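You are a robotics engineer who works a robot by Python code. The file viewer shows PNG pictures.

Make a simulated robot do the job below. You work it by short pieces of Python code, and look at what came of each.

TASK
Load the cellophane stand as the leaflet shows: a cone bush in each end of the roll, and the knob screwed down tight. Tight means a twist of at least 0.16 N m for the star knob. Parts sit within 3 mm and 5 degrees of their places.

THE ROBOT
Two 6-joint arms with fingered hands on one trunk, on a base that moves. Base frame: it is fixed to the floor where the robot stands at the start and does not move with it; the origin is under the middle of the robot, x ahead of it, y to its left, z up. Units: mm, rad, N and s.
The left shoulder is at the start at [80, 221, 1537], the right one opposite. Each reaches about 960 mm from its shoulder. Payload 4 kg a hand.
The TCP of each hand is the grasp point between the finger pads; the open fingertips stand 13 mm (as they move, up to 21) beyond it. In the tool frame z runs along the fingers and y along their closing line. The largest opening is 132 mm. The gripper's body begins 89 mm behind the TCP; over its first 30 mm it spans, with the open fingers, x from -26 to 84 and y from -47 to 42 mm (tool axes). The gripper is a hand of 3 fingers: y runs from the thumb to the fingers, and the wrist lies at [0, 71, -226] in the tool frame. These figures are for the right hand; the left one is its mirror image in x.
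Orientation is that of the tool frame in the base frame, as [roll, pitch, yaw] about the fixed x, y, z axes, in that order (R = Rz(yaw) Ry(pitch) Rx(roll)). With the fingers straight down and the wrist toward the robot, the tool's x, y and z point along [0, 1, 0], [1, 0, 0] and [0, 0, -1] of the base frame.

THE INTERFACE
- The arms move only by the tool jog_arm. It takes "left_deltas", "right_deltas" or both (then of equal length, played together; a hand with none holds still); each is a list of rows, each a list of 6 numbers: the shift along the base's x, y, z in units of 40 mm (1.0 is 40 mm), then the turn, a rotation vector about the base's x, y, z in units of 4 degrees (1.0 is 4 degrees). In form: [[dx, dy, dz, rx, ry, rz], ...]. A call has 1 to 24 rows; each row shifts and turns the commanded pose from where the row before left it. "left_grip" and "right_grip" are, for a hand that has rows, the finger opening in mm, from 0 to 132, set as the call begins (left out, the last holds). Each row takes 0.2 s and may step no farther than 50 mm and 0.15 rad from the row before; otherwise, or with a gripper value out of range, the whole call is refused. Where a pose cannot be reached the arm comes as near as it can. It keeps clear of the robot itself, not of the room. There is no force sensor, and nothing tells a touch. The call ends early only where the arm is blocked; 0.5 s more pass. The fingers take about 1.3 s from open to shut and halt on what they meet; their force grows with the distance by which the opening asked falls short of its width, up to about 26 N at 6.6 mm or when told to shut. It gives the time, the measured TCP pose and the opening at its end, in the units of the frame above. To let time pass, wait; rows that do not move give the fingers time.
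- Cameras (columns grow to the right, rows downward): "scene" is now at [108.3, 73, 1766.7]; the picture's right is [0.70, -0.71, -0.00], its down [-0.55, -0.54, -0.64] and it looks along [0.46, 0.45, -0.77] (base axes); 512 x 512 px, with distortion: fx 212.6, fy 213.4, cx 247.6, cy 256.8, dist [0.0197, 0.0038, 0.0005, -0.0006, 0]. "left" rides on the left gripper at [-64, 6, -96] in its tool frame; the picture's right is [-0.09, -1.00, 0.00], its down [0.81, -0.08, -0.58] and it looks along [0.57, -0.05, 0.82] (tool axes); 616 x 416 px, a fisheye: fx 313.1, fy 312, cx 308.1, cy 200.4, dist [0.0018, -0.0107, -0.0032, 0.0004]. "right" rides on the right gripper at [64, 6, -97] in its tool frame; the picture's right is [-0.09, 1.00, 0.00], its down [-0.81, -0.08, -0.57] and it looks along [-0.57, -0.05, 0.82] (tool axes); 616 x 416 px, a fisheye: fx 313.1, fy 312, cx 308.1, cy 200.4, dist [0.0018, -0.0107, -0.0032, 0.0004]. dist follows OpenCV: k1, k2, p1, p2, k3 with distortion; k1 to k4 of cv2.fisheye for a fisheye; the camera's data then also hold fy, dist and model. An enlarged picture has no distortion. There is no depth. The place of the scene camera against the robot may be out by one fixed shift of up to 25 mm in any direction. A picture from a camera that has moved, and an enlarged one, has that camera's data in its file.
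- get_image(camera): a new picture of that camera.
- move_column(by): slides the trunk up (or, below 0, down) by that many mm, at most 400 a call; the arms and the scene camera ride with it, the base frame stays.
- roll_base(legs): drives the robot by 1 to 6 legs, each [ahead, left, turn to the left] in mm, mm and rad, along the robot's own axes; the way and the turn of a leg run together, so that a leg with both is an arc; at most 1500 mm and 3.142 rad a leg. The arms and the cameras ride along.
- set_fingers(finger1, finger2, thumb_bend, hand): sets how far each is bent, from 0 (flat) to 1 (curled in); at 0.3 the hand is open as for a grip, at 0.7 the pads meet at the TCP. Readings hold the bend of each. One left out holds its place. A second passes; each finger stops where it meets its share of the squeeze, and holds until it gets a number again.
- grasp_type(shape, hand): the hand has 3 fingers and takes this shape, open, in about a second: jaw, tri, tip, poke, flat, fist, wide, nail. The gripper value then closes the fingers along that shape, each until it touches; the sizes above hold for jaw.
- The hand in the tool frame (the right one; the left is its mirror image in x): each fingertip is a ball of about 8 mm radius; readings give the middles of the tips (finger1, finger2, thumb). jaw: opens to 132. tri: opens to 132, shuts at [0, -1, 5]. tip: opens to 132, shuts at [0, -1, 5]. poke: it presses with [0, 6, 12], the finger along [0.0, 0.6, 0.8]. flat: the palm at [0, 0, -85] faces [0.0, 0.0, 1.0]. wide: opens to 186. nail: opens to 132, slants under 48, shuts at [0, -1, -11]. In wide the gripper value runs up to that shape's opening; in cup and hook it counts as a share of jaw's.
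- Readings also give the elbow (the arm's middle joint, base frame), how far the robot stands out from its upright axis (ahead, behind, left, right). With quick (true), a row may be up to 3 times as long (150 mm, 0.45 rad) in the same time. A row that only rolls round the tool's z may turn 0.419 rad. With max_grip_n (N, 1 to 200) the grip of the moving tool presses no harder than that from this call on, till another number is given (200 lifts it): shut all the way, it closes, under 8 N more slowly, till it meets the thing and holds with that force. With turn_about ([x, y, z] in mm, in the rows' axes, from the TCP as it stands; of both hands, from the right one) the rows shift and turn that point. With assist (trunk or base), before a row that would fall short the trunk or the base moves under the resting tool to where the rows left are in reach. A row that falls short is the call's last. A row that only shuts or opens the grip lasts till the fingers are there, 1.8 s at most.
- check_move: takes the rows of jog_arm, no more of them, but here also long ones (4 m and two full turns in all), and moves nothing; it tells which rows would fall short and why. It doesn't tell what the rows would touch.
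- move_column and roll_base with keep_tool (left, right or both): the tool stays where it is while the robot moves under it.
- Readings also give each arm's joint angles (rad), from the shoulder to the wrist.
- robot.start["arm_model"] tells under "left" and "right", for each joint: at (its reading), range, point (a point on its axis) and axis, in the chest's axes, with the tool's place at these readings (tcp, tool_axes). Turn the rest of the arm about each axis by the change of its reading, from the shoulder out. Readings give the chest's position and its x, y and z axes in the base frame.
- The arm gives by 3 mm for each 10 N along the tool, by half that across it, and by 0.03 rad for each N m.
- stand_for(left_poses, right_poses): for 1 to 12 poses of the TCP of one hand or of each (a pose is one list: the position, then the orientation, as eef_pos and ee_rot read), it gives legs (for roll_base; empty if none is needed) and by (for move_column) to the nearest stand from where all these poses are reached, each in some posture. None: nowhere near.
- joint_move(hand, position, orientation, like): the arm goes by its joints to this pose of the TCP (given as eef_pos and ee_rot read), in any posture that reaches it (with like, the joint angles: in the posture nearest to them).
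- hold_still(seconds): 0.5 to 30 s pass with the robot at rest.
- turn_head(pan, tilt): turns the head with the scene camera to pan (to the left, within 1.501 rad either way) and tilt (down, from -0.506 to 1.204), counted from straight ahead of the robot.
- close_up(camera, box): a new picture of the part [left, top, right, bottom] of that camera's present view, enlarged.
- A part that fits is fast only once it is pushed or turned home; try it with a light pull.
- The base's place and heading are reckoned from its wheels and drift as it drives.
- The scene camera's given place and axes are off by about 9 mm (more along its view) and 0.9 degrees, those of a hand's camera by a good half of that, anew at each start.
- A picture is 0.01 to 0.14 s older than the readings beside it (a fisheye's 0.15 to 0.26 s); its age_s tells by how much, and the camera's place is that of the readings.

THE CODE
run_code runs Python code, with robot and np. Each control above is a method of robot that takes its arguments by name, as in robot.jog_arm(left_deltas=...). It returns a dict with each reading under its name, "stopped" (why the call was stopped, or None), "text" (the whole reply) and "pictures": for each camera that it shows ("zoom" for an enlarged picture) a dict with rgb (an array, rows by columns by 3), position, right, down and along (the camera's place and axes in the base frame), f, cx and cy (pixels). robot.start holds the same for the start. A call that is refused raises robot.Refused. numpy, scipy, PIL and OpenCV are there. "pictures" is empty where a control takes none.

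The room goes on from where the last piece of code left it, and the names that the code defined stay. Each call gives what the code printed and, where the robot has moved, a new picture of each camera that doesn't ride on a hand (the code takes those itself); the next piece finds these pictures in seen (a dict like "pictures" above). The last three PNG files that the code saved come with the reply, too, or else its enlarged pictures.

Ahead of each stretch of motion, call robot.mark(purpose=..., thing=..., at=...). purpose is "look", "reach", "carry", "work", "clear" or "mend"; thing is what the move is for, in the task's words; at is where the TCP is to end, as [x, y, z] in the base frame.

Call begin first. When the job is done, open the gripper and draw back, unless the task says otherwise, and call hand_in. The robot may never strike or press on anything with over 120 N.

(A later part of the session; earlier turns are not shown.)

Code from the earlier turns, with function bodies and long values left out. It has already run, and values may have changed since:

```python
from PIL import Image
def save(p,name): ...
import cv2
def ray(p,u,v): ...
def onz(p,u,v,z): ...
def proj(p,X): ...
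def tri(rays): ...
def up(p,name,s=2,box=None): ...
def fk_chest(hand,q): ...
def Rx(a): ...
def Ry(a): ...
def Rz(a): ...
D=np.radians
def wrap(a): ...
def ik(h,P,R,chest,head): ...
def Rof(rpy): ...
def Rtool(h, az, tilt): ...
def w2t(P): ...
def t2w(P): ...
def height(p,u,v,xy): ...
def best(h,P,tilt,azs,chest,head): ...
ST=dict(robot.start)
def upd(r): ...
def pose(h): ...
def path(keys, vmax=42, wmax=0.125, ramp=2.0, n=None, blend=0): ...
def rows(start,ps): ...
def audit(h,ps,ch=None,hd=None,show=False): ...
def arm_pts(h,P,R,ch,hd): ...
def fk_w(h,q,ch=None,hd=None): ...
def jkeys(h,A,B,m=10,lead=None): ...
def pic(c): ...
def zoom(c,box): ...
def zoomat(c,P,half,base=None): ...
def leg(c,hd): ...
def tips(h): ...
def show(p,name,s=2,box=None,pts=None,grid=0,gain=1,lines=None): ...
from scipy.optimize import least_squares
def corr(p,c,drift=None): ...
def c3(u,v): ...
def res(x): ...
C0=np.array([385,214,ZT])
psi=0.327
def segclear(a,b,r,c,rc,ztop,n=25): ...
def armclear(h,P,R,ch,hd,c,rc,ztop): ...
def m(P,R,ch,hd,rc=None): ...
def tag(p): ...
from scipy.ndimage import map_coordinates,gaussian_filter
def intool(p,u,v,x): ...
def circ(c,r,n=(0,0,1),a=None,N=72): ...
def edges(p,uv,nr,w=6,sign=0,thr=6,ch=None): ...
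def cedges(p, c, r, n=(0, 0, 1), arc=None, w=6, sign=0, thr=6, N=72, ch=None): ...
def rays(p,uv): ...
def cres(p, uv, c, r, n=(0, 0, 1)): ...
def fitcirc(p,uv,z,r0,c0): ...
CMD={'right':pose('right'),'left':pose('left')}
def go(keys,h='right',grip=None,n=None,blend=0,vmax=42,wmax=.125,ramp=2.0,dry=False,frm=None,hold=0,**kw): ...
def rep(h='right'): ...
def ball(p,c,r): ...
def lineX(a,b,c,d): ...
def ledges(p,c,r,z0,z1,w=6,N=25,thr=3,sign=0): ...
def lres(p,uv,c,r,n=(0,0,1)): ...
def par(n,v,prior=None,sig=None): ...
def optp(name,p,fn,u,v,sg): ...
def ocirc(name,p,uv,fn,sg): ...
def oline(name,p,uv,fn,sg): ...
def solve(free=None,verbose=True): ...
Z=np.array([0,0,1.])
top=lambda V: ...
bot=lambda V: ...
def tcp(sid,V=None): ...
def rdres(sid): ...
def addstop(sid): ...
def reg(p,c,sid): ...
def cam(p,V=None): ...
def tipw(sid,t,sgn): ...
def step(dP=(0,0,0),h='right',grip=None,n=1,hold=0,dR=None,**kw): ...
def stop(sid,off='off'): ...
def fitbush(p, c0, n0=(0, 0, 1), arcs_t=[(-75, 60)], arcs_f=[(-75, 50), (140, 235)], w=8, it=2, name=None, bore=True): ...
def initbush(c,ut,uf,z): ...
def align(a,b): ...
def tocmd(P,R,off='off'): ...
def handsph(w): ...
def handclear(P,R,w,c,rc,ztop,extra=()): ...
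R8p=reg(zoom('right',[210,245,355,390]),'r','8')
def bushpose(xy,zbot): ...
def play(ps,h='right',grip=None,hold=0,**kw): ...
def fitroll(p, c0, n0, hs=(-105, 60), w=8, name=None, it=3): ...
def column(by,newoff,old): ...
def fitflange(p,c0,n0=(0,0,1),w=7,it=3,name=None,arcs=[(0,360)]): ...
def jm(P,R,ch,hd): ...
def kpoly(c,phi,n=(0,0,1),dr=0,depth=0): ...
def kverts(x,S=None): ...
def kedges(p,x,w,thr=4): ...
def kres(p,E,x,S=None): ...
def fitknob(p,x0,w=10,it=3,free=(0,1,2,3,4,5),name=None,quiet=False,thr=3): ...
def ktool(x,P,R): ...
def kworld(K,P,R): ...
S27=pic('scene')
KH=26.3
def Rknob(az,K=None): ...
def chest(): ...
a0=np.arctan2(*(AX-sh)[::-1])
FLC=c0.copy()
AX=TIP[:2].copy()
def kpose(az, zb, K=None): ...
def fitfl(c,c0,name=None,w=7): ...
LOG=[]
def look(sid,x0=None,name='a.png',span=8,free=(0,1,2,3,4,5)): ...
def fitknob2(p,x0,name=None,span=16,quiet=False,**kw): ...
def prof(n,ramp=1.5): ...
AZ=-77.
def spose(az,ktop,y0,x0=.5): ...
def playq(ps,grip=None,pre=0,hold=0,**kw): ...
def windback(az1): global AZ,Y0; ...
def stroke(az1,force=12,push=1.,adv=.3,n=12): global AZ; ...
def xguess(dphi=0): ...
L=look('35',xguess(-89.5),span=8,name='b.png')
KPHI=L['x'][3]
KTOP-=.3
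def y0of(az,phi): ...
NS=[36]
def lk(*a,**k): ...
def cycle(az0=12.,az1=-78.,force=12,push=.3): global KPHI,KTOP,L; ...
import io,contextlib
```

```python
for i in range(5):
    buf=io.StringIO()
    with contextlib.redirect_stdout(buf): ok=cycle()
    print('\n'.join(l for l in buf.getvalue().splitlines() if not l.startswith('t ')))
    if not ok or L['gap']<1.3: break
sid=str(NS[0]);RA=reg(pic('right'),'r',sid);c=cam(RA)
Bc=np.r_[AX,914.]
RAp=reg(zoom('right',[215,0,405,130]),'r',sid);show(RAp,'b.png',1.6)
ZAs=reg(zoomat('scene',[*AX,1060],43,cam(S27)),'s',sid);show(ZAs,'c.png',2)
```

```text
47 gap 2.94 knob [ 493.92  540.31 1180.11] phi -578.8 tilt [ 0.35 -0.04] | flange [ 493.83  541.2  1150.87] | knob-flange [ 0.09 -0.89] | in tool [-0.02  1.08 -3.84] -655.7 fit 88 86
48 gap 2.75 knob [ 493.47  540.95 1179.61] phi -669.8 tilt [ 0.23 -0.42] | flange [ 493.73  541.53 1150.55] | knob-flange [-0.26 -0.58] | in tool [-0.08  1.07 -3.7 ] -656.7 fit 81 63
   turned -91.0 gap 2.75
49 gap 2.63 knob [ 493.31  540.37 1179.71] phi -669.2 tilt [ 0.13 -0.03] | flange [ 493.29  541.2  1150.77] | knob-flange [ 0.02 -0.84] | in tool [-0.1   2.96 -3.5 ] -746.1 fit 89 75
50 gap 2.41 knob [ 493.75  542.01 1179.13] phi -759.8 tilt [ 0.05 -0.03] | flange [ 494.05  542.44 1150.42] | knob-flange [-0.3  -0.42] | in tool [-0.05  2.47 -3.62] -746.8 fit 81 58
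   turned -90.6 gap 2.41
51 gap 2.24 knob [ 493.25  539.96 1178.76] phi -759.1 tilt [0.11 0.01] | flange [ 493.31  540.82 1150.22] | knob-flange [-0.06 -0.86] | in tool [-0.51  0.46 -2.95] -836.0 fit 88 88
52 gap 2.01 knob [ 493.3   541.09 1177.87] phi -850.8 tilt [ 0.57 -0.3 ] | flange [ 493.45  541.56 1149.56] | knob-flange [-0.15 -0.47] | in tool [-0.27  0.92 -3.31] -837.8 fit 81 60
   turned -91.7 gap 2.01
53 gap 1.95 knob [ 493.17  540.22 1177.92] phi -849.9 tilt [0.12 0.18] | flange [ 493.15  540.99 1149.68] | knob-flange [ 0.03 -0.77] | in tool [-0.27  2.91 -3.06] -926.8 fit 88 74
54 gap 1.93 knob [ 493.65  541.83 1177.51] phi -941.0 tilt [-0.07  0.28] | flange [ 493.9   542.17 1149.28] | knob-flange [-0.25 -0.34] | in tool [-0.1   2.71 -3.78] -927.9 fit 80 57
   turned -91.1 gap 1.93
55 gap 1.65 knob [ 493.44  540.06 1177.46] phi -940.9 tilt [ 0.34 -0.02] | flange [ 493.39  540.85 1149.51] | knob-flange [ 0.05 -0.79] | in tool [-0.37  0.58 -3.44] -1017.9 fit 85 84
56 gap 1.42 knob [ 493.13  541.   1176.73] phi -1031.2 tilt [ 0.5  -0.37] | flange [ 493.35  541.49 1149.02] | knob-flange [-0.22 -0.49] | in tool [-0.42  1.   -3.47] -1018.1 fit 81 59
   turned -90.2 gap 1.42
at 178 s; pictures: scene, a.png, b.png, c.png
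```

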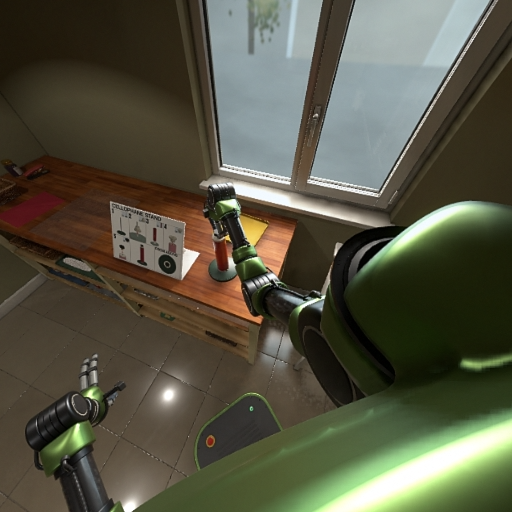

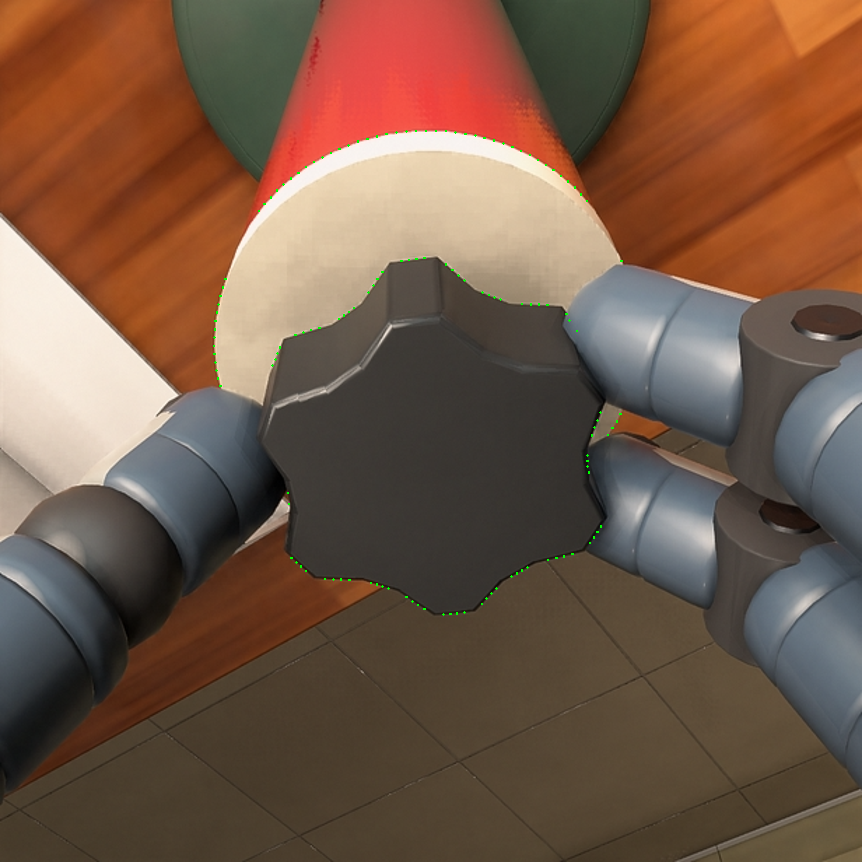

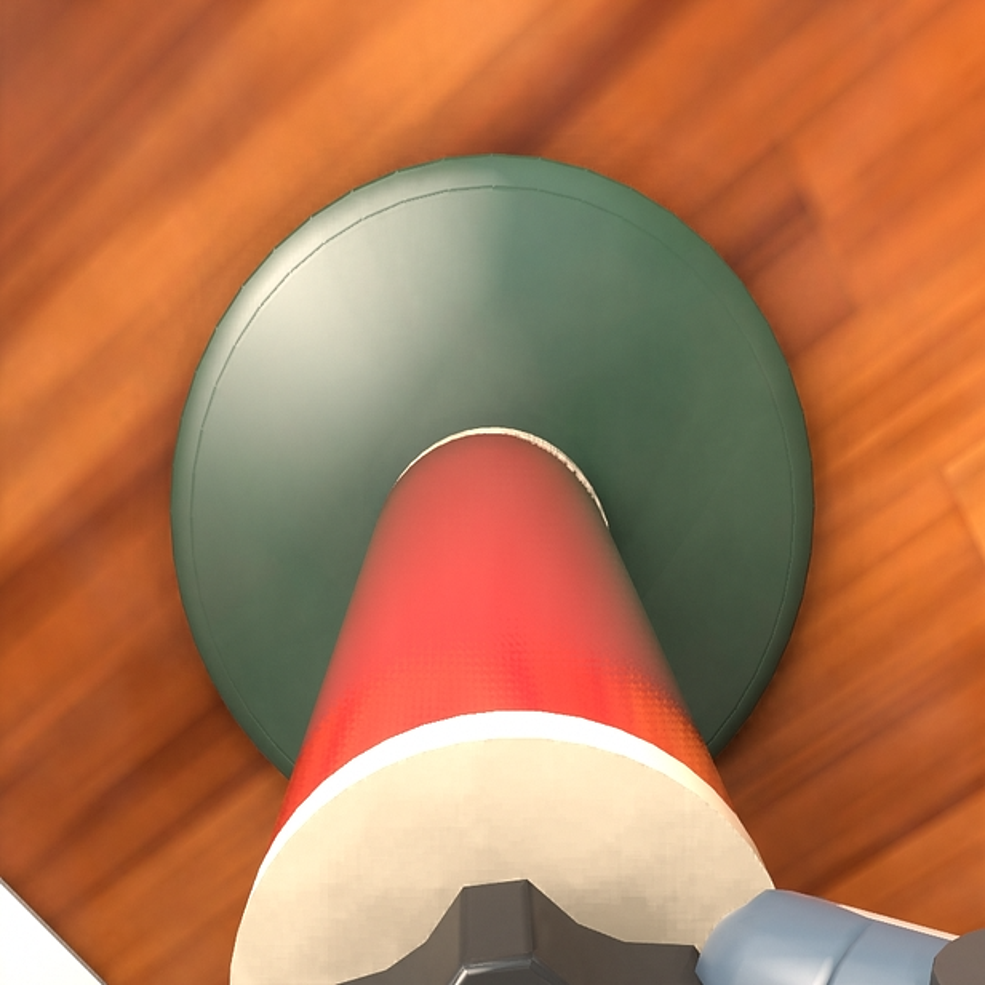

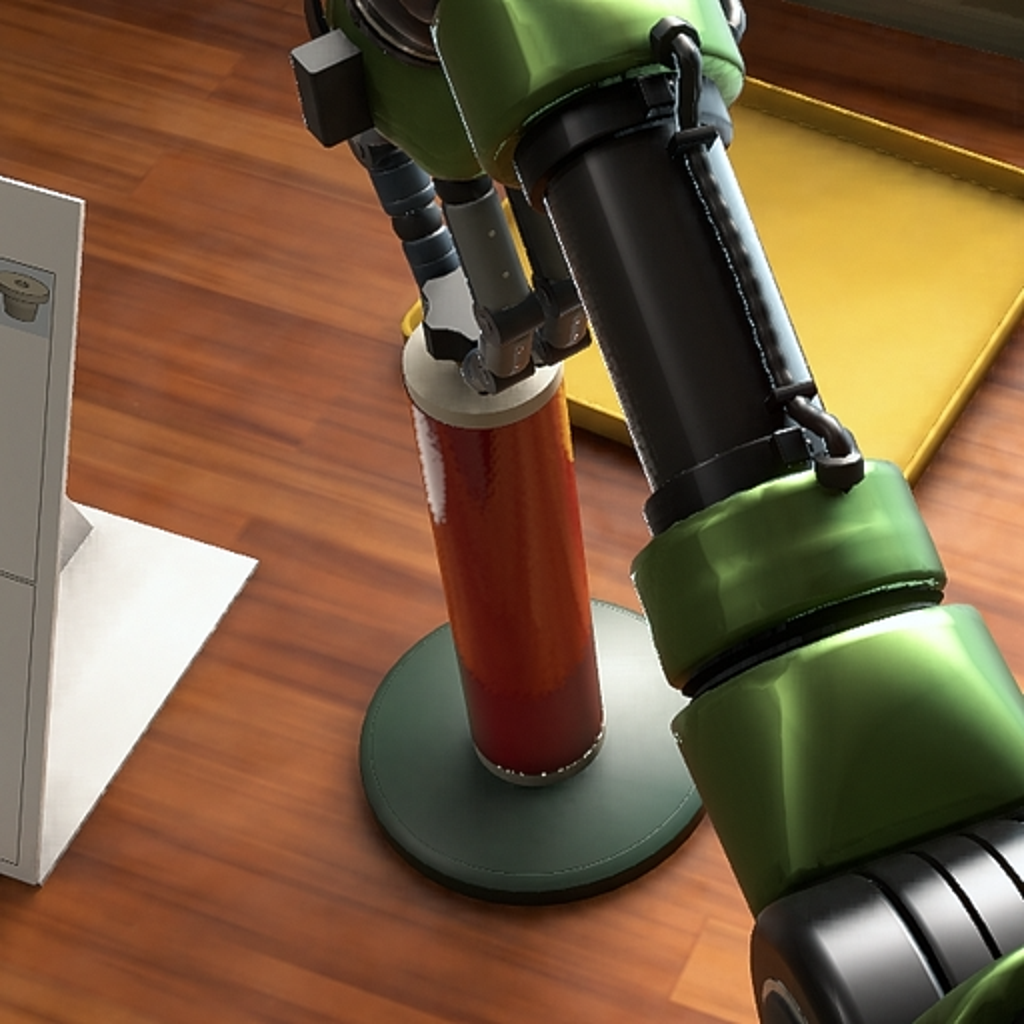

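```python
rep()
def footphase(p,name=None,N=None):
    c=cam(p);c0=np.r_[AX,911.]
    r0=79.7
    for w in(9,3):
        E=cedges(c,c0,r0,arc=[(-135,135)],w=w,sign=1,ch=0,thr=3,N=900);c0,r0,_=fitcirc(c,E,911.,r0,c0)
    o,d=rays(c,E);X=o+d*((911-o[2])/d[:,2])[:,None]-c0;an=np.arctan2(X[:,1],X[:,0]);rs=np.linalg.norm(X,axis=1)-r0
    ok=np.abs(rs)<.6;an,rs=an[ok],rs[ok]
    A=np.stack([f(k*an) for k in range(0,9) for f in(np.cos,np.sin)],1);rs=rs-A@np.linalg.lstsq(A,rs,rcond=None)[0]
    amp={n:np.mean(rs*np.exp(-1j*n*an))*2 for n in range(20,80)}
    n=N or max(amp,key=lambda k:abs(amp[k]))
    if name: show(p,name,1.5,lines=[E[::3]])
    return n,abs(amp[n]),-np.degrees(np.angle(amp[n]))/n,c0,r0
print(footphase(RAp))
print(footphase(R8p))
for k in range(2):
    print(footphase(reg(zoom('right',[225,0,395,125]),'r',sid)))
```

```text
t 178.4 stopped None P [ 494.1  540.5 1176.6] err [-0.29 -1.56  3.12] rot err deg [-0.08 -0.29  0.17] w 34.1 [[11.7, 24.4, 5.1], [-11.9, 24.0, 5.4], [0.0, -26.1, 2.3]] chest [-10.4, -36.9, 1584.1]
(48, np.float64(0.06675726605080833), np.float64(-3.0393762612349087), array([493.13, 541.54, 911.  ]), np.float64(79.24428022626634))
(48, np.float64(0.059547441738045055), np.float64(-1.6500812993299754), array([493.31, 538.06, 911.  ]), np.float64(79.84709761832188))
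(48, np.float64(0.060369148083271255), np.float64(-3.156256673794788), array([493.07, 541.51, 911.  ]), np.float64(79.26656487025387))
(48, np.float64(0.06352414455454518), np.float64(-3.1951106378237966), array([493.06, 541.51, 911.  ]), np.float64(79.26870308489306))
at 178 s; pictures: 282_zoom.png, 283_zoom.png
```

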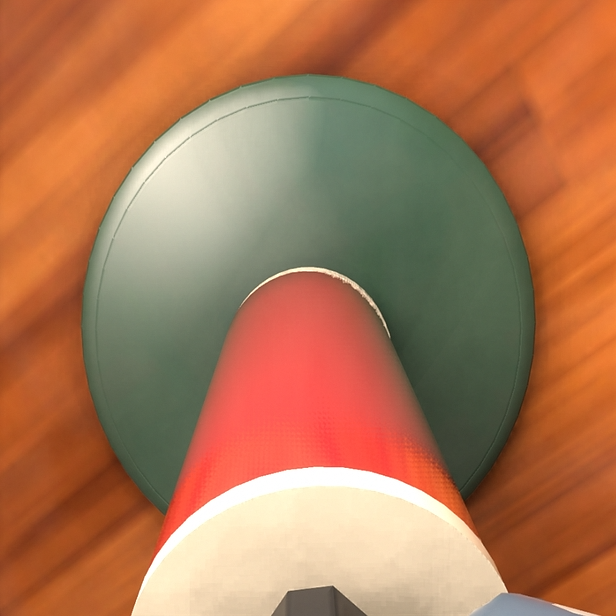

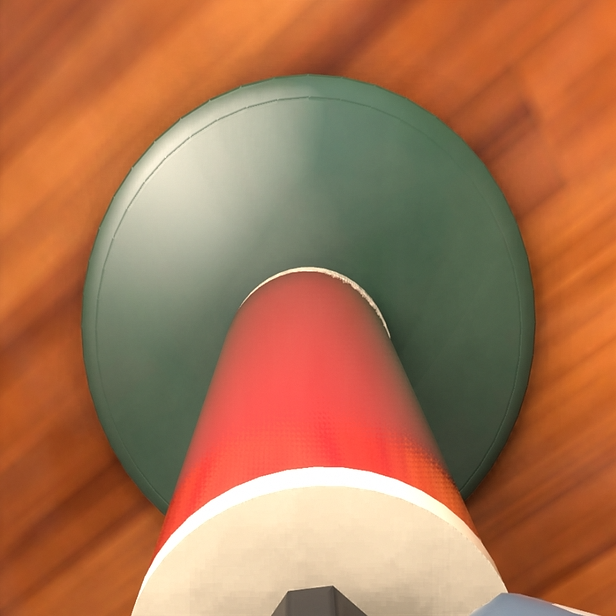

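```python
def foot():
    p=reg(zoom('right',[225,0,395,125]),'r',str(NS[0]));n,a,ph_,c0,r0=footphase(p,N=48);print('   foot phase %.2f amp %.3f centre'%(ph_,a),c0[:2]);return ph_
FP=-3.15
def dphase(a,b): return (a-b+3.75)%7.5-3.75
for i in range(2):
    buf=io.StringIO()
    with contextlib.redirect_stdout(buf): ok=cycle(force=9,push=.2)
    print('\n'.join(l for l in buf.getvalue().splitlines() if not l.startswith('t ')))
    f=foot();d=dphase(f,FP);FP=f;print('   foot turned %.2f'%d)
    if not ok or abs(d)>.7: break
```

```text
57 gap 1.35 knob [ 493.57  540.07 1176.8 ] phi -1031.1 tilt [0.13 0.04] | flange [ 493.57  540.86 1149.15] | knob-flange [ 0.01 -0.79] | in tool [-0.32  3.34 -3.24] -1108.1 fit 90 74
58 gap 1.19 knob [ 492.89  541.5  1176.36] phi -1121.7 tilt [ 0.09 -0.16] | flange [ 493.24  542.01 1148.87] | knob-flange [-0.35 -0.51] | in tool [-0.77  3.21 -3.67] -1108.6 fit 86 55
   turned -90.6 gap 1.19
   foot phase -3.11 amp 0.070 centre [494.07 542.15]
   foot turned 0.04
59 gap 1.08 knob [ 493.7   539.7  1176.65] phi -1121.6 tilt [ 0.05 -0.34] | flange [ 493.74  540.58 1149.27] | knob-flange [-0.04 -0.88] | in tool [-0.66  0.89 -3.75] -1198.6 fit 83 84
60 gap 0.86 knob [ 493.11  541.08 1175.89] phi -1210.1 tilt [ 0.33 -0.32] | flange [ 493.37  541.55 1148.73] | knob-flange [-0.26 -0.46] | in tool [-0.46  0.91 -3.34] -1197.0 fit 82 60
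   turned -88.5 gap 0.86
   foot phase -1.77 amp 0.065 centre [493.75 541.34]
   foot turned 1.34
at 192 s; pictures: scene, a.png
```

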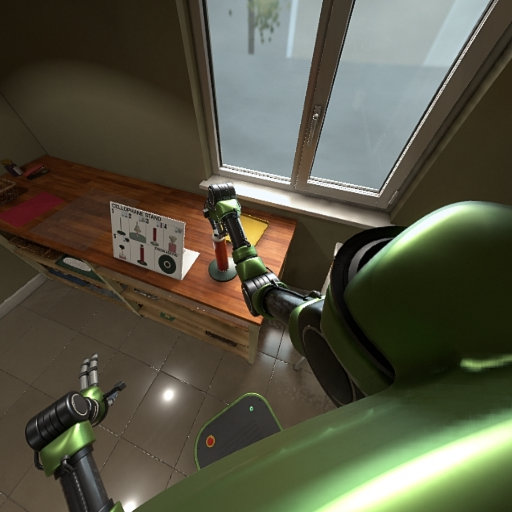

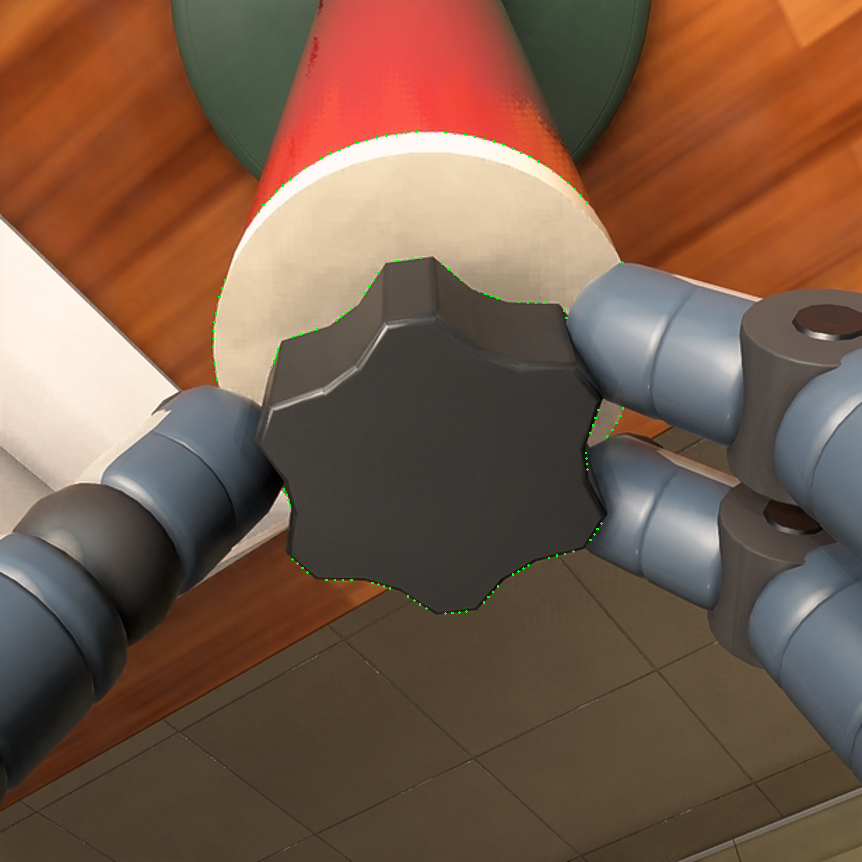

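```python
BOX=[[20,40,200,220],[420,10,600,170],[220,270,400,416],[205,0,415,120]]
def snap():
    sid=str(NS[0]);return [reg(zoom('right',b),'r',sid) for b in BOX]+[reg(pic('right'),'r',sid)]
def camshift(A,B,name=None):
    # rigid motion of the camera between two snaps, from the table top and the floor
    Xs=[];obs=[];vis=[]
    for pa,pb in zip(A[:-1],B[:-1]):
        ga=cv2.cvtColor(np.asarray(pa['rgb']).astype(np.uint8),cv2.COLOR_RGB2GRAY);gb=cv2.cvtColor(np.asarray(pb['rgb']).astype(np.uint8),cv2.COLOR_RGB2GRAY)
        hp=lambda g:np.clip(128+300*np.log((cv2.GaussianBlur(g.astype(np.float32),(0,0),1.2)+3)/(cv2.GaussianBlur(g.astype(np.float32),(0,0),14)+3)),0,255).astype(np.uint8)
        ga,gb=hp(ga),hp(gb);c=cam(pa)
        q=cv2.goodFeaturesToTrack(ga,400,.01,16,blockSize=21)
        q2,st_,er=cv2.calcOpticalFlowPyrLK(ga,gb,q,None,winSize=(41,41),maxLevel=2);q3,_,_=cv2.calcOpticalFlowPyrLK(gb,ga,q2,None,winSize=(41,41),maxLevel=2)
        q,q2,q3=q[:,0],q2[:,0],q3[:,0];ok=(st_[:,0]==1)&(np.linalg.norm(q3-q,axis=1)<.15)&(q.min(1)>24)&(q.max(1)<592)
        o,d=rays(c,q);Xt=o+d*((901-o[2])/d[:,2])[:,None];Xf=o+d*((0-o[2])/d[:,2])[:,None];T=np.array([w2t(x) for x in Xt]);Tf=np.array([w2t(x) for x in Xf])
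        ontab=(T[:,0]>25)&(T[:,1]>25)&(T[:,0]<680)&(np.linalg.norm(Xt[:,:2]-AX,axis=1)>105)&~((T[:,1]>430)&(T[:,0]<330))&~((T[:,0]>350)&(T[:,1]>130)&(T[:,1]<470));onfl=(T[:,0]<-40)&(d[:,2]<-.45)
        # leave out the hand, knob and roll
        P,R=tcp(pa['sid']);keep=np.ones(len(q),bool)
        for s_,r_ in handsph(52)[:27]+handsph(34)[:27]+[(np.array([0,0,z]),30) for z in range(0,260,20)]:
            v=P+R@s_-o;keep&=np.linalg.norm(np.cross(d,v),axis=1)>r_+6
        k=ok&keep&(ontab|onfl);X=np.where(ontab[:,None],Xt,Xf)
        obs.append((c,X[k],q2[k]))
    def f(x): return np.concatenate([((proj(corr(c,x),X)-q2)/c['f']*1000).ravel() for c,X,q2 in obs if len(X)])
    s=least_squares(f,np.zeros(6),loss='cauchy',f_scale=.15,x_scale=[1,1,1,.002,.002,.002])
    c=obs[0][0];Bm=np.stack([c['right'],c['down'],c['along']],1);rv=Bm@s.x[3:];tr=Bm@s.x[:3];P,R=tcp(A[0]['sid'])
    print('points',[len(o[1]) for o in obs],'med res mrad %.3f'%np.median(np.abs(s.fun)),'hand turned mrad',rv*1000,'TCP moved',tr+np.cross(rv,P-c['position']));return rv
SA=snap();SA2=snap();camshift(SA,SA2);j0=np.array(ST['right_joint angles'])
r=step(grip=52);L=lk(xguess(),span=4,name='a.png');SB=snap();f=foot()
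rv=camshift(SA2,SB);print('twist N m about',-rv[2]/.03,np.array(ST['right_joint angles'])-j0)
```

```text
points [21, 13, 20, 4] med res mrad 0.031 hand turned mrad [-0.02  0.   -0.01] TCP moved [ 0.01  0.01 -0.02]
t 193.6 stopped None P [ 494.8  540.9 1176.5] err [ 0.41 -1.14  3.73] rot err deg [ 0.03 -0.08  0.29] w 51.3 [[11.6, 33.7, 5.0], [-12.3, 32.1, 5.9], [0.0, -35.1, 4.6]] chest [-10.7, -35.6, 1583.7]
61 gap 0.83 knob [ 493.28  540.36 1175.87] phi -1210.2 tilt [ 0.4  -0.25] | flange [ 493.49  540.85 1148.74] | knob-flange [-0.21 -0.49] | in tool [-0.13  1.57 -3.32] -1197.1 fit 85 89
   foot phase -1.89 amp 0.066 centre [493.58 540.54]
points [24, 13, 21, 4] med res mrad 0.060 hand turned mrad [ 0.5  -1.06  0.21] TCP moved [-0.13  0.67  0.07]
twist N m about -0.00698121024032897 [ 0.  0.  0.  0.  0.  0. -0.]
at 194 s; pictures: scene, a.png
```

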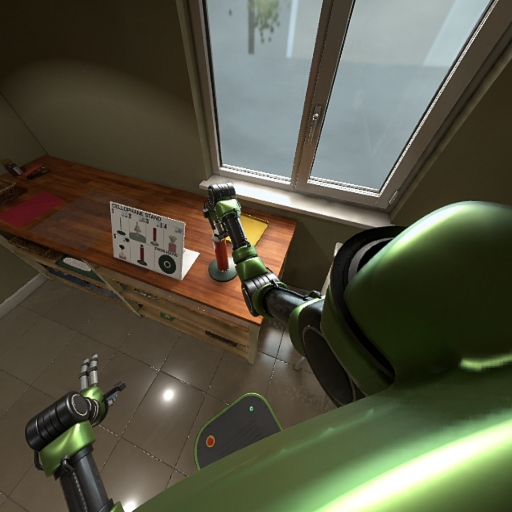

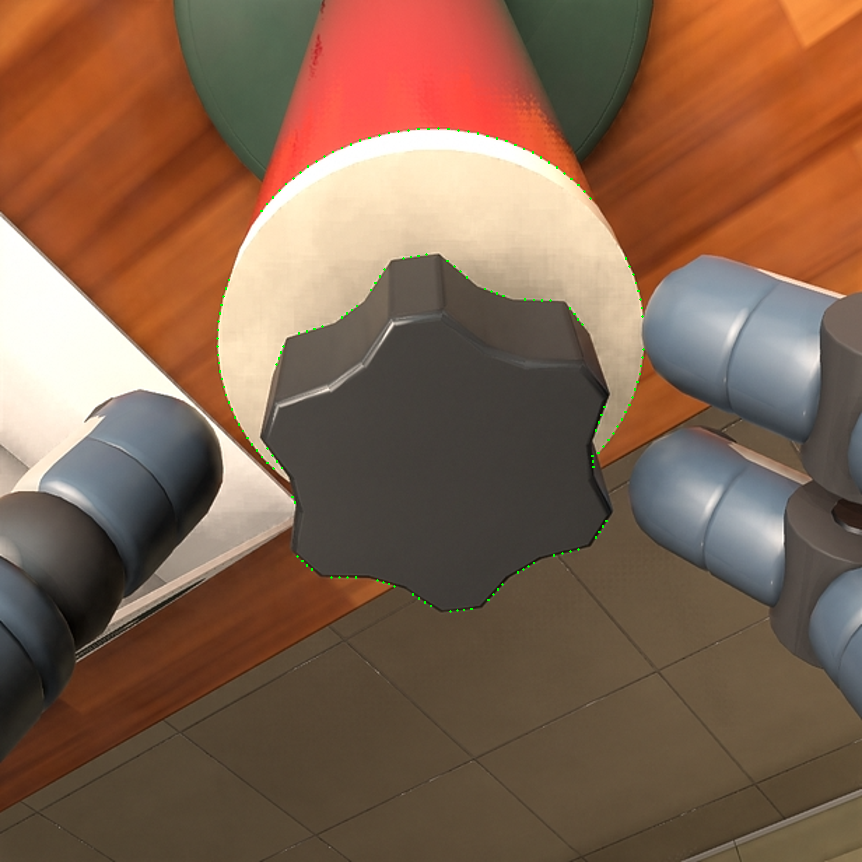

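```python
def flphase(Lg,N=None):
    c=cam(Lg['p']);c0=Lg['fl'].copy();AN=[];RS=[]
    for cc,arc in((c0-Z*8,[(-52,52)]),(c0,[(-112,-66),(66,100)])):
        E=cedges(c,cc,28.95,arc=arc,w=3,sign=-1,ch=2,thr=6,N=720)
        o,d=rays(c,E);X=o+d*((cc[2]-o[2])/d[:,2])[:,None]-cc;v=c['position']-cc;a_=np.arctan2(v[1],v[0]);an=wrap(np.arctan2(X[:,1],X[:,0])-a_);rs=np.linalg.norm(X,axis=1)-28.95
        ok=np.abs(rs-np.median(rs))<.35;an,rs=an[ok],rs[ok];A=np.vander(an,5);rs=rs-A@np.linalg.lstsq(A,rs,rcond=None)[0];AN+=list(an+a_);RS+=list(rs)
    AN=np.array(AN);RS=np.array(RS);amp={n:np.mean(RS*np.exp(-1j*n*AN))*2 for n in range(20,70)};n=N or max(amp,key=lambda k:abs(amp[k]))
    return n,round(abs(amp[n]),3),round(-np.degrees(np.angle(amp[n]))/n,2)
for Lg in LOG[-30:]: print(Lg['sid'],flphase(Lg),'gap %.2f'%Lg['gap'],'phi %.1f'%np.degrees(Lg['x'][3]))
```

```text
31 (48, np.float64(0.025), np.float64(-0.18)) gap 5.25 phi 47.1
32 (48, np.float64(0.023), np.float64(0.46)) gap 5.09 phi 47.1
33 (48, np.float64(0.025), np.float64(-0.74)) gap 4.88 phi -42.1
34 (48, np.float64(0.023), np.float64(1.45)) gap 4.72 phi -41.0
35 (48, np.float64(0.023), np.float64(0.2)) gap 4.56 phi -129.5
37 (48, np.float64(0.021), np.float64(1.38)) gap 4.52 phi -128.6
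38 (48, np.float64(0.026), np.float64(-0.69)) gap 4.29 phi -218.9
39 (48, np.float64(0.025), np.float64(0.96)) gap 4.13 phi -218.6
40 (48, np.float64(0.023), np.float64(-0.38)) gap 4.02 phi -308.8
41 (48, np.float64(0.024), np.float64(1.48)) gap 3.85 phi -307.7
42 (48, np.float64(0.025), np.float64(-0.8)) gap 3.56 phi -398.9
43 (48, np.float64(0.025), np.float64(2.69)) gap 3.49 phi -396.7
44 (48, np.float64(0.025), np.float64(-0.4)) gap 3.37 phi -488.7
45 (48, np.float64(0.02), np.float64(1.51)) gap 3.26 phi -488.0
46 (48, np.float64(0.025), np.float64(-0.66)) gap 2.92 phi -578.9
47 (48, np.float64(0.023), np.float64(1.06)) gap 2.94 phi -578.8
48 (48, np.float64(0.021), np.float64(-0.56)) gap 2.75 phi -669.8
49 (48, np.float64(0.025), np.float64(0.7)) gap 2.63 phi -669.2
50 (48, np.float64(0.023), np.float64(-0.43)) gap 2.41 phi -759.8
51 (48, np.float64(0.024), np.float64(1.52)) gap 2.24 phi -759.1
52 (48, np.float64(0.023), np.float64(0.21)) gap 2.01 phi -850.8
53 (48, np.float64(0.024), np.float64(1.02)) gap 1.95 phi -849.9
54 (48, np.float64(0.023), np.float64(0.12)) gap 1.93 phi -941.0
55 (48, np.float64(0.023), np.float64(0.76)) gap 1.65 phi -940.9
56 (48, np.float64(0.023), np.float64(-0.57)) gap 1.42 phi -1031.2
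57 (48, np.float64(0.028), np.float64(0.4)) gap 1.35 phi -1031.1
58 (48, np.float64(0.025), np.float64(-0.65)) gap 1.19 phi -1121.7
59 (48, np.float64(0.025), np.float64(0.5)) gap 1.08 phi -1121.6
60 (48, np.float64(0.026), np.float64(0.41)) gap 0.86 phi -1210.1
61 (48, np.float64(0.023), np.float64(0.42)) gap 0.83 phi -1210.2
at 194 s; pictures: none, as the robot has not moved
```

```python
LG={l['sid']:l for l in LOG}
for a_,b_ in(('52','56'),('56','58'),('56','60'),('58','60'),('60','61')):
    print(a_,b_,end=' ');camshift([LG[a_]['p'],None],[LG[b_]['p'],None])
pA=RAp;pB=reg(zoom('right',[215,0,405,130]),'r',str(NS[0]))
print(footphase(pA,N=48),footphase(pB,N=48))
def unwrap(p):
    c=cam(p);n,a,ph_,c0,r0=footphase(p,N=48);v=c['position']-c0;a_=np.arctan2(v[1],v[0])
    an=a_+D(np.linspace(-60,60,1200));rr=np.linspace(r0+3,r0-10,110)
    X=np.stack([c0[0]+np.outer(rr,np.cos(an)),c0[1]+np.outer(rr,np.sin(an)),np.full((110,1200),911.)],2).reshape(-1,3);uv=proj(c,X).reshape(110,1200,2).astype(np.float32)
    return cv2.remap(np.asarray(p['rgb']).astype(np.uint8),uv[...,0],uv[...,1],cv2.INTER_CUBIC)
Image.fromarray(np.vstack([unwrap(pA),unwrap(pB)])).resize((1200,440)).save('a.png')
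ZBs=reg(zoomat('scene',[*AX,1060],43,cam(S27)),'s',str(NS[0]))
Image.fromarray(np.hstack([np.asarray(z['rgb'])[140:470,170:330] for z in(ZAs,ZBs)]).astype(np.uint8)).resize((960,990),Image.BICUBIC).save('b.png')
```

```text
52 56 points [1] med res mrad 0.000 hand turned mrad [-0.5  -1.28  0.53] TCP moved [ 0.93 -0.46 -0.24]
56 58 points [2] med res mrad 0.000 hand turned mrad [ 1.22  0.45 -0.82] TCP moved [0.3  1.8  1.02]
56 60 points [2] med res mrad 0.000 hand turned mrad [ -5.06   2.89 -20.15] TCP moved [3.11 3.77 7.39]
58 60 points [2] med res mrad 0.000 hand turned mrad [  2.97  -2.85 -16.81] TCP moved [-0.95 -2.18  1.64]
60 61 points [3] med res mrad 0.000 hand turned mrad [13.68 -0.08  2.52] TCP moved [ 1.08 -3.71 -0.  ]
(48, np.float64(0.06675726605080833), np.float64(-3.0393762612349087), array([493.13, 541.54, 911.  ]), np.float64(79.24428022626634)) (48, np.float64(0.07035162104401278), np.float64(-1.9404757567921125), array([493.64, 540.57, 911.  ]), np.float64(79.16446791705455))
at 194 s; pictures: a.png, b.png
```

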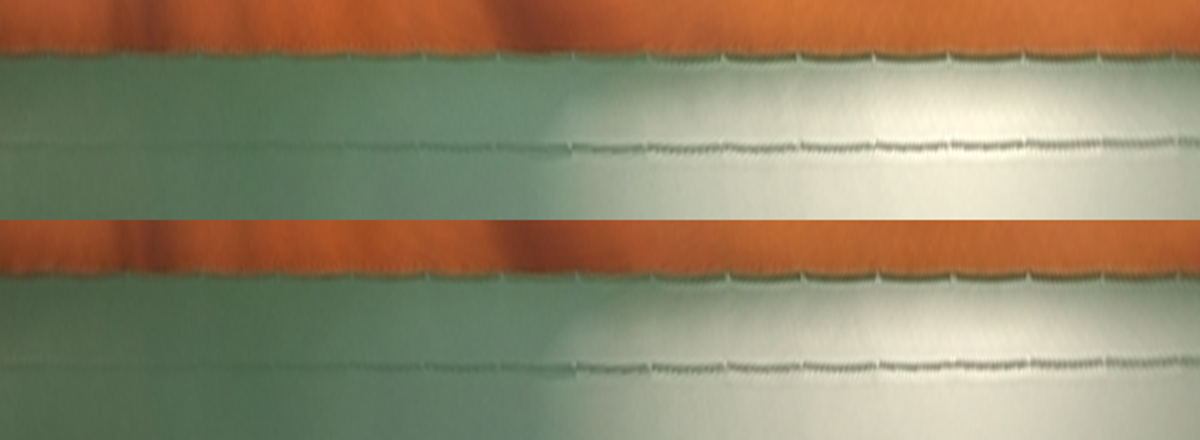

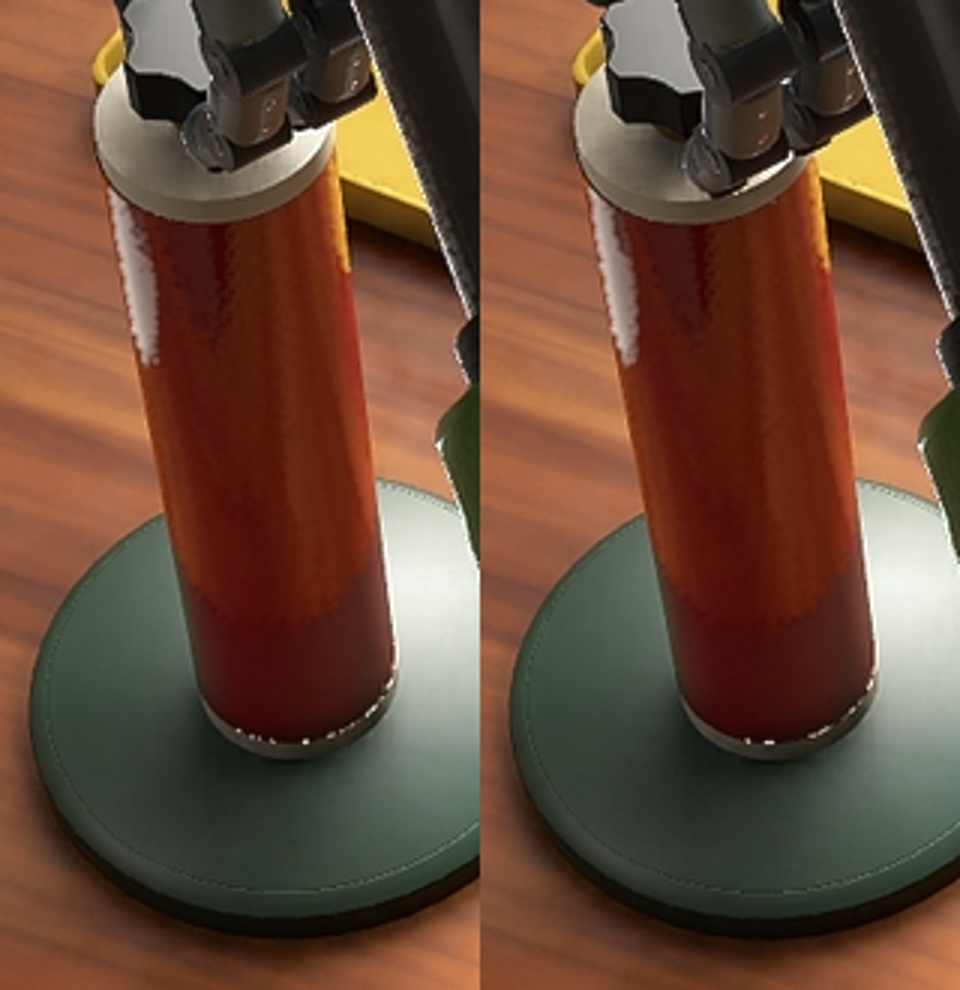

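```python
KPHI=L['x'][3];KTOP=L['x'][2]
windback(12.);L=lk(xguess(),span=4,name=None);KTOP=L['x'][2];KPHI=L['x'][3];FP=foot();K0=np.degrees(L['K'][2])
def turn(az1,n=7,adv=None,force=None,close=False):
    global AZ,KTOP,L,KPHI,FP
    adv=(AZ-az1)/360*1.25 if adv is None else adv
    ps=[spose(AZ+(az1-AZ)*t,KTOP-.2-adv*t,Y0) for t in prof(n)]
    kw=dict(max_grip_n=force) if force else {}
    playq(ps,grip=0 if close else None,pre=1 if close else 0,**kw);d=az1-AZ;AZ=az1;KTOP-=adv;p0=KPHI
    L=lk(xguess(d*.7),span=16,name='a.png');KPHI=L['x'][3]
    f=foot();df=dphase(f,FP);FP=f;lag=(np.degrees(KPHI-p0)-d+30)%60-30
    print('   asked %.0f lag %.1f foot %.2f'%(d,lag,df));return lag,df
lag,df=turn(-29.,force=9,close=True)
if abs(lag)<2.5 and abs(df)<1.5: lag,df=turn(-78.,n=8)
```

```text
t 195.8 stopped None P [ 491.1  539.3 1176.7] err [ 0.05 -2.01  4.21] rot err deg [ 0.4  -0.09  0.35] w 51.3 [[11.6, 33.7, 5.0], [-12.3, 32.1, 5.9], [0.0, -35.1, 4.6]] chest [-10.2, -35.9, 1583.8]
62 gap 0.74 knob [ 493.65  540.35 1175.26] phi -1210.0 tilt [0.27 0.33] | flange [ 493.54  541.05 1148.22] | knob-flange [ 0.12 -0.7 ] | in tool [-0.04  3.33 -2.99] -1287.0 fit 88 72
   foot phase -2.11 amp 0.078 centre [492.28 539.53]
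t 198.9 stopped None P [ 493.2  541.4 1176.6] err [ 1.05 -2.2   5.06] rot err deg [ 0.22 -0.21  0.27] w 34.4 [[12.4, 26.0, 5.5], [-11.8, 26.1, 6.0], [0.6, -23.9, 4.7]] chest [-8.0, -36.4, 1583.4]
63 gap -4.89 knob [ 492.6   540.84 1174.96] phi -1251.4 tilt [0.11 0.18] | flange [ 494.78  541.81 1153.54] | knob-flange [-2.17 -0.96] | in tool [-0.64  2.73 -3.64] -1287.3 fit 70 30
   foot phase -3.41 amp 0.066 centre [492.11 541.34]
   asked -41 lag -0.4 foot -1.30
t 200.9 stopped None P [ 494.4  541.5 1175.6] err [-0.58 -3.1   4.23] rot err deg [-0.06  0.05  0.57] w 34.3 [[12.4, 26.0, 5.5], [-11.8, 26.1, 6.0], [0.6, -23.9, 4.7]] chest [-8.3, -36.4, 1583.4]
64 gap 0.40 knob [ 493.21  541.81 1174.7 ] phi -1297.5 tilt [ 0.16 -0.23] | flange [ 493.58  542.32 1148.  ] | knob-flange [-0.37 -0.51] | in tool [-0.53  2.8  -3.55] -1284.4 fit 84 57
   foot phase -3.33 amp 0.068 centre [494.48 542.51]
   asked -49 lag 2.9 foot 0.07
at 201 s; pictures: scene, a.png
```

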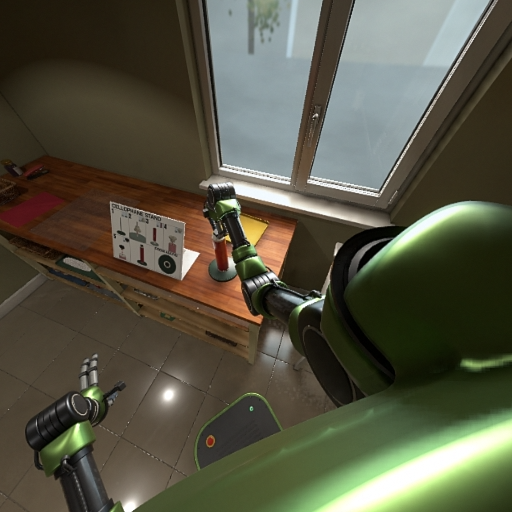

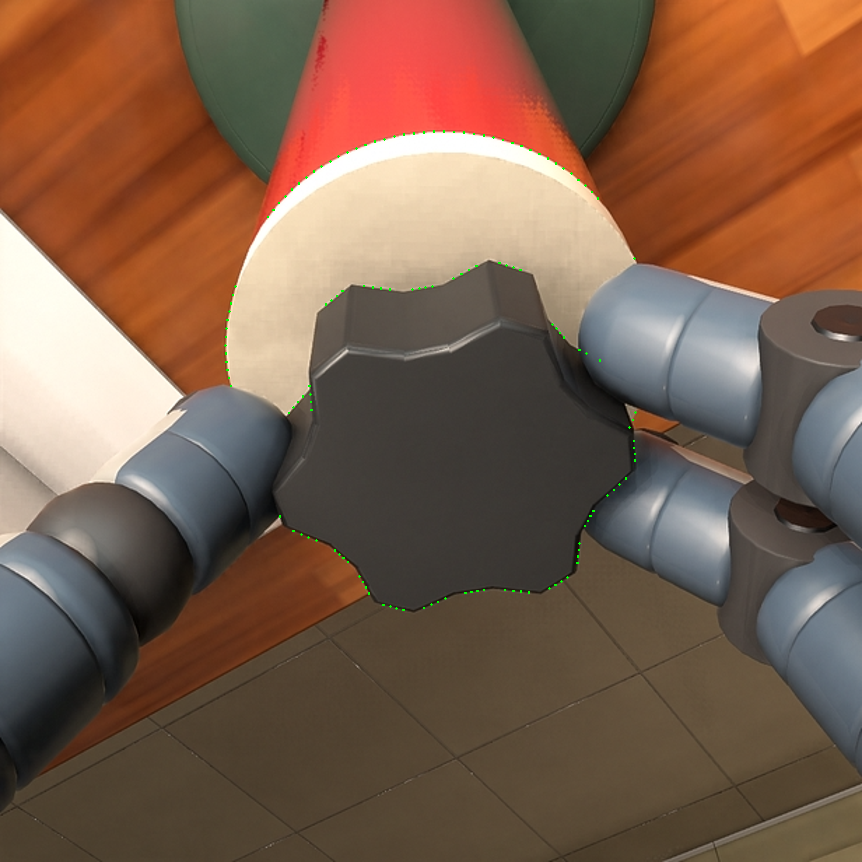

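```python
FLC=L['fl'].copy()
SA=snap();r=step(grip=52);L=lk(xguess(),span=4,name='a.png');SB=snap();f=foot()
rv=camshift(SA,SB);print('twist N m about',-rv[2]/.03)
```

```text
t 202.0 stopped None P [ 494.6  542.6 1176.1] err [-0.38 -2.    4.73] rot err deg [-0.08  0.    0.34] w 51.8 [[11.5, 34.7, 5.0], [-12.1, 33.7, 5.3], [-0.3, -33.9, 3.9]] chest [-8.8, -35.3, 1584.5]
65 gap 0.49 knob [ 494.35  540.1  1174.76] phi -1296.9 tilt [ 0.17 -0.18] | flange [ 494.63  540.63 1147.97] | knob-flange [-0.28 -0.52] | in tool [ 0.97  4.21 -3.61] -1283.8 fit 88 75
   foot phase -2.15 amp 0.066 centre [495.1  540.63]
points [27, 12, 10, 3] med res mrad 0.179 hand turned mrad [  0.49  -1.57 -20.5 ] TCP moved [-0.99  1.89 -0.04]
twist N m about 0.6834342707365263
at 202 s; pictures: scene, a.png
```

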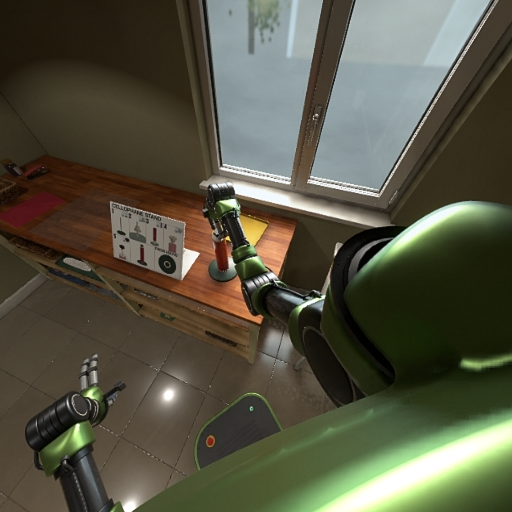

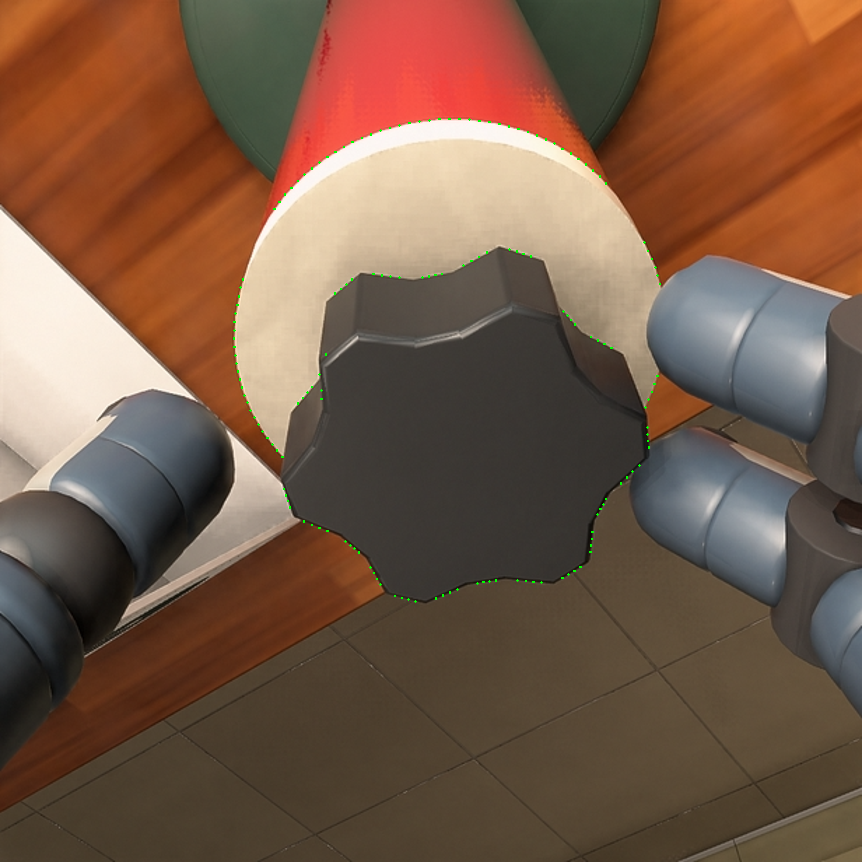

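```python
KPHI=L['x'][3];KTOP=L['x'][2];FLC=L['fl'].copy()
def ortho(ps_,res=.5,half=260):
    g=np.arange(-half,half,res);X=np.stack([AX[0]+np.tile(g,(len(g),1)),AX[1]+np.tile(g[:,None],(1,len(g))),np.full((len(g),len(g)),901.)],2).reshape(-1,3)
    img=np.zeros(len(X),np.float32);msk=np.zeros(len(X),bool)
    T=(X-C0*[1,1,0])@Rz(psi);tab=(T[:,0]>20)&(T[:,1]>20)&(np.linalg.norm(X[:,:2]-AX,axis=1)>100)&~((T[:,1]>425)&(T[:,0]<320))&~((T[:,0]>345)&(T[:,1]>125))
    for p in ps_:
        c=cam(p);front=((X-c['position'])@c['along'])>50;uv=proj(c,X);ins=front&(uv.min(1)>4)&(uv.max(1)<611)&tab
        d=X-c['position'];d/=np.linalg.norm(d,axis=1)[:,None];P,R=tcp(p['sid']);idx=np.where(ins)[0];keep=np.ones(len(idx),bool)
        for s_,r_ in handsph(52)[:27]+handsph(34)[:27]+[(np.array([0,0,z]),30) for z in range(0,260,20)]:
            v=P+R@s_-c['position'];keep&=np.linalg.norm(np.cross(d[idx],v),axis=1)>r_+5
        idx=idx[keep];gr=np.log(cv2.cvtColor(np.asarray(p['rgb']).astype(np.uint8),cv2.COLOR_RGB2GRAY).astype(np.float32)+5)
        img[idx]=map_coordinates(gr,[uv[idx,1],uv[idx,0]],order=1);msk[idx]=True
    n=len(g);img=img.reshape(n,n);msk=msk.reshape(n,n).astype(np.float32)
    sm=lambda s:cv2.GaussianBlur(img*msk,(0,0),s)/np.maximum(cv2.GaussianBlur(msk,(0,0),s),1e-3)
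    return sm(1.5)-sm(12),cv2.erode(msk,np.ones((13,13),np.uint8))>0
def wood():
    return ortho([reg(zoom('right',[110,0,510,330]),'r',str(NS[0]))])
def yawerr(A,B):
    # how far the hand in B is turned against its command, less that in A (deg, + is anticlockwise)
    m_=A[1]&cv2.erode(B[1].astype(np.uint8),np.ones((21,21),np.uint8)).astype(bool);iy,ix=np.where(m_);iy,ix=iy[::5],ix[::5];c=A[0].shape[0]/2;u,v=(ix-c)/400,(iy-c)/400;a=A[0][iy,ix]
    def f(x):
        w=1+x[4]*u+x[5]*v;U=((1+x[3])*u-x[0]*v)/w;V=(x[0]*u+(1+x[3])*v)/w
        return np.r_[map_coordinates(B[0],[V*400+c+x[2],U*400+c+x[1]],order=1)-a,x[4:6]*20]
    bst=min((least_squares(f,[y,0,0,0,0,0],loss='soft_l1',f_scale=.01,x_scale=[.003,1,1,.003,.003,.003],diff_step=None) for y in(-.02,0,.02)),key=lambda s:s.cost)
    return -np.degrees(bst.x[0]),len(ix),float(np.corrcoef(a,a+bst.fun[:-2])[0,1])
W65=wood();print(yawerr(W65,ortho([LG['56']['p'],RAp])),yawerr(W65,ortho(SA[:2]+[SA[3]])),yawerr(W65,ortho(SB[:2]+[SB[3]])))
windback(-9.);L=lk(xguess(),span=4,name=None);KTOP=L['x'][2];KPHI=L['x'][3];FP=foot();Wo=wood();print('open, vs 65',yawerr(W65,Wo))
```

```text
(np.float64(1.0105651369427981), 4991, 0.9446611497237557) (np.float64(1.1431123485770034), 34440, 0.9862576050760402) (np.float64(-0.028474843089727576), 34440, 0.9886903392318805)
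t 204.1 stopped None P [ 491.1  540.7 1175.8] err [-0.3  -1.89  4.42] rot err deg [ 0.27 -0.43  0.21] w 51.8 [[11.2, 33.8, 4.8], [-12.1, 33.7, 5.3], [0.9, -35.4, 3.9]] chest [-8.6, -35.1, 1584.5]
66 gap 0.26 knob [ 493.53  539.89 1174.93] phi -1296.6 tilt [0.56 0.14] | flange [ 493.45  540.68 1148.37] | knob-flange [ 0.08 -0.79] | in tool [-0.54  3.69 -3.76] -1352.6 fit 79 77
   foot phase -1.70 amp 0.064 centre [491.5  539.76]
open, vs 65 (np.float64(-0.36745713701860694), 10915, 0.9935731881102771)
at 204 s; pictures: scene, 350_zoom.png, 351_zoom.png, 352_zoom.png
```

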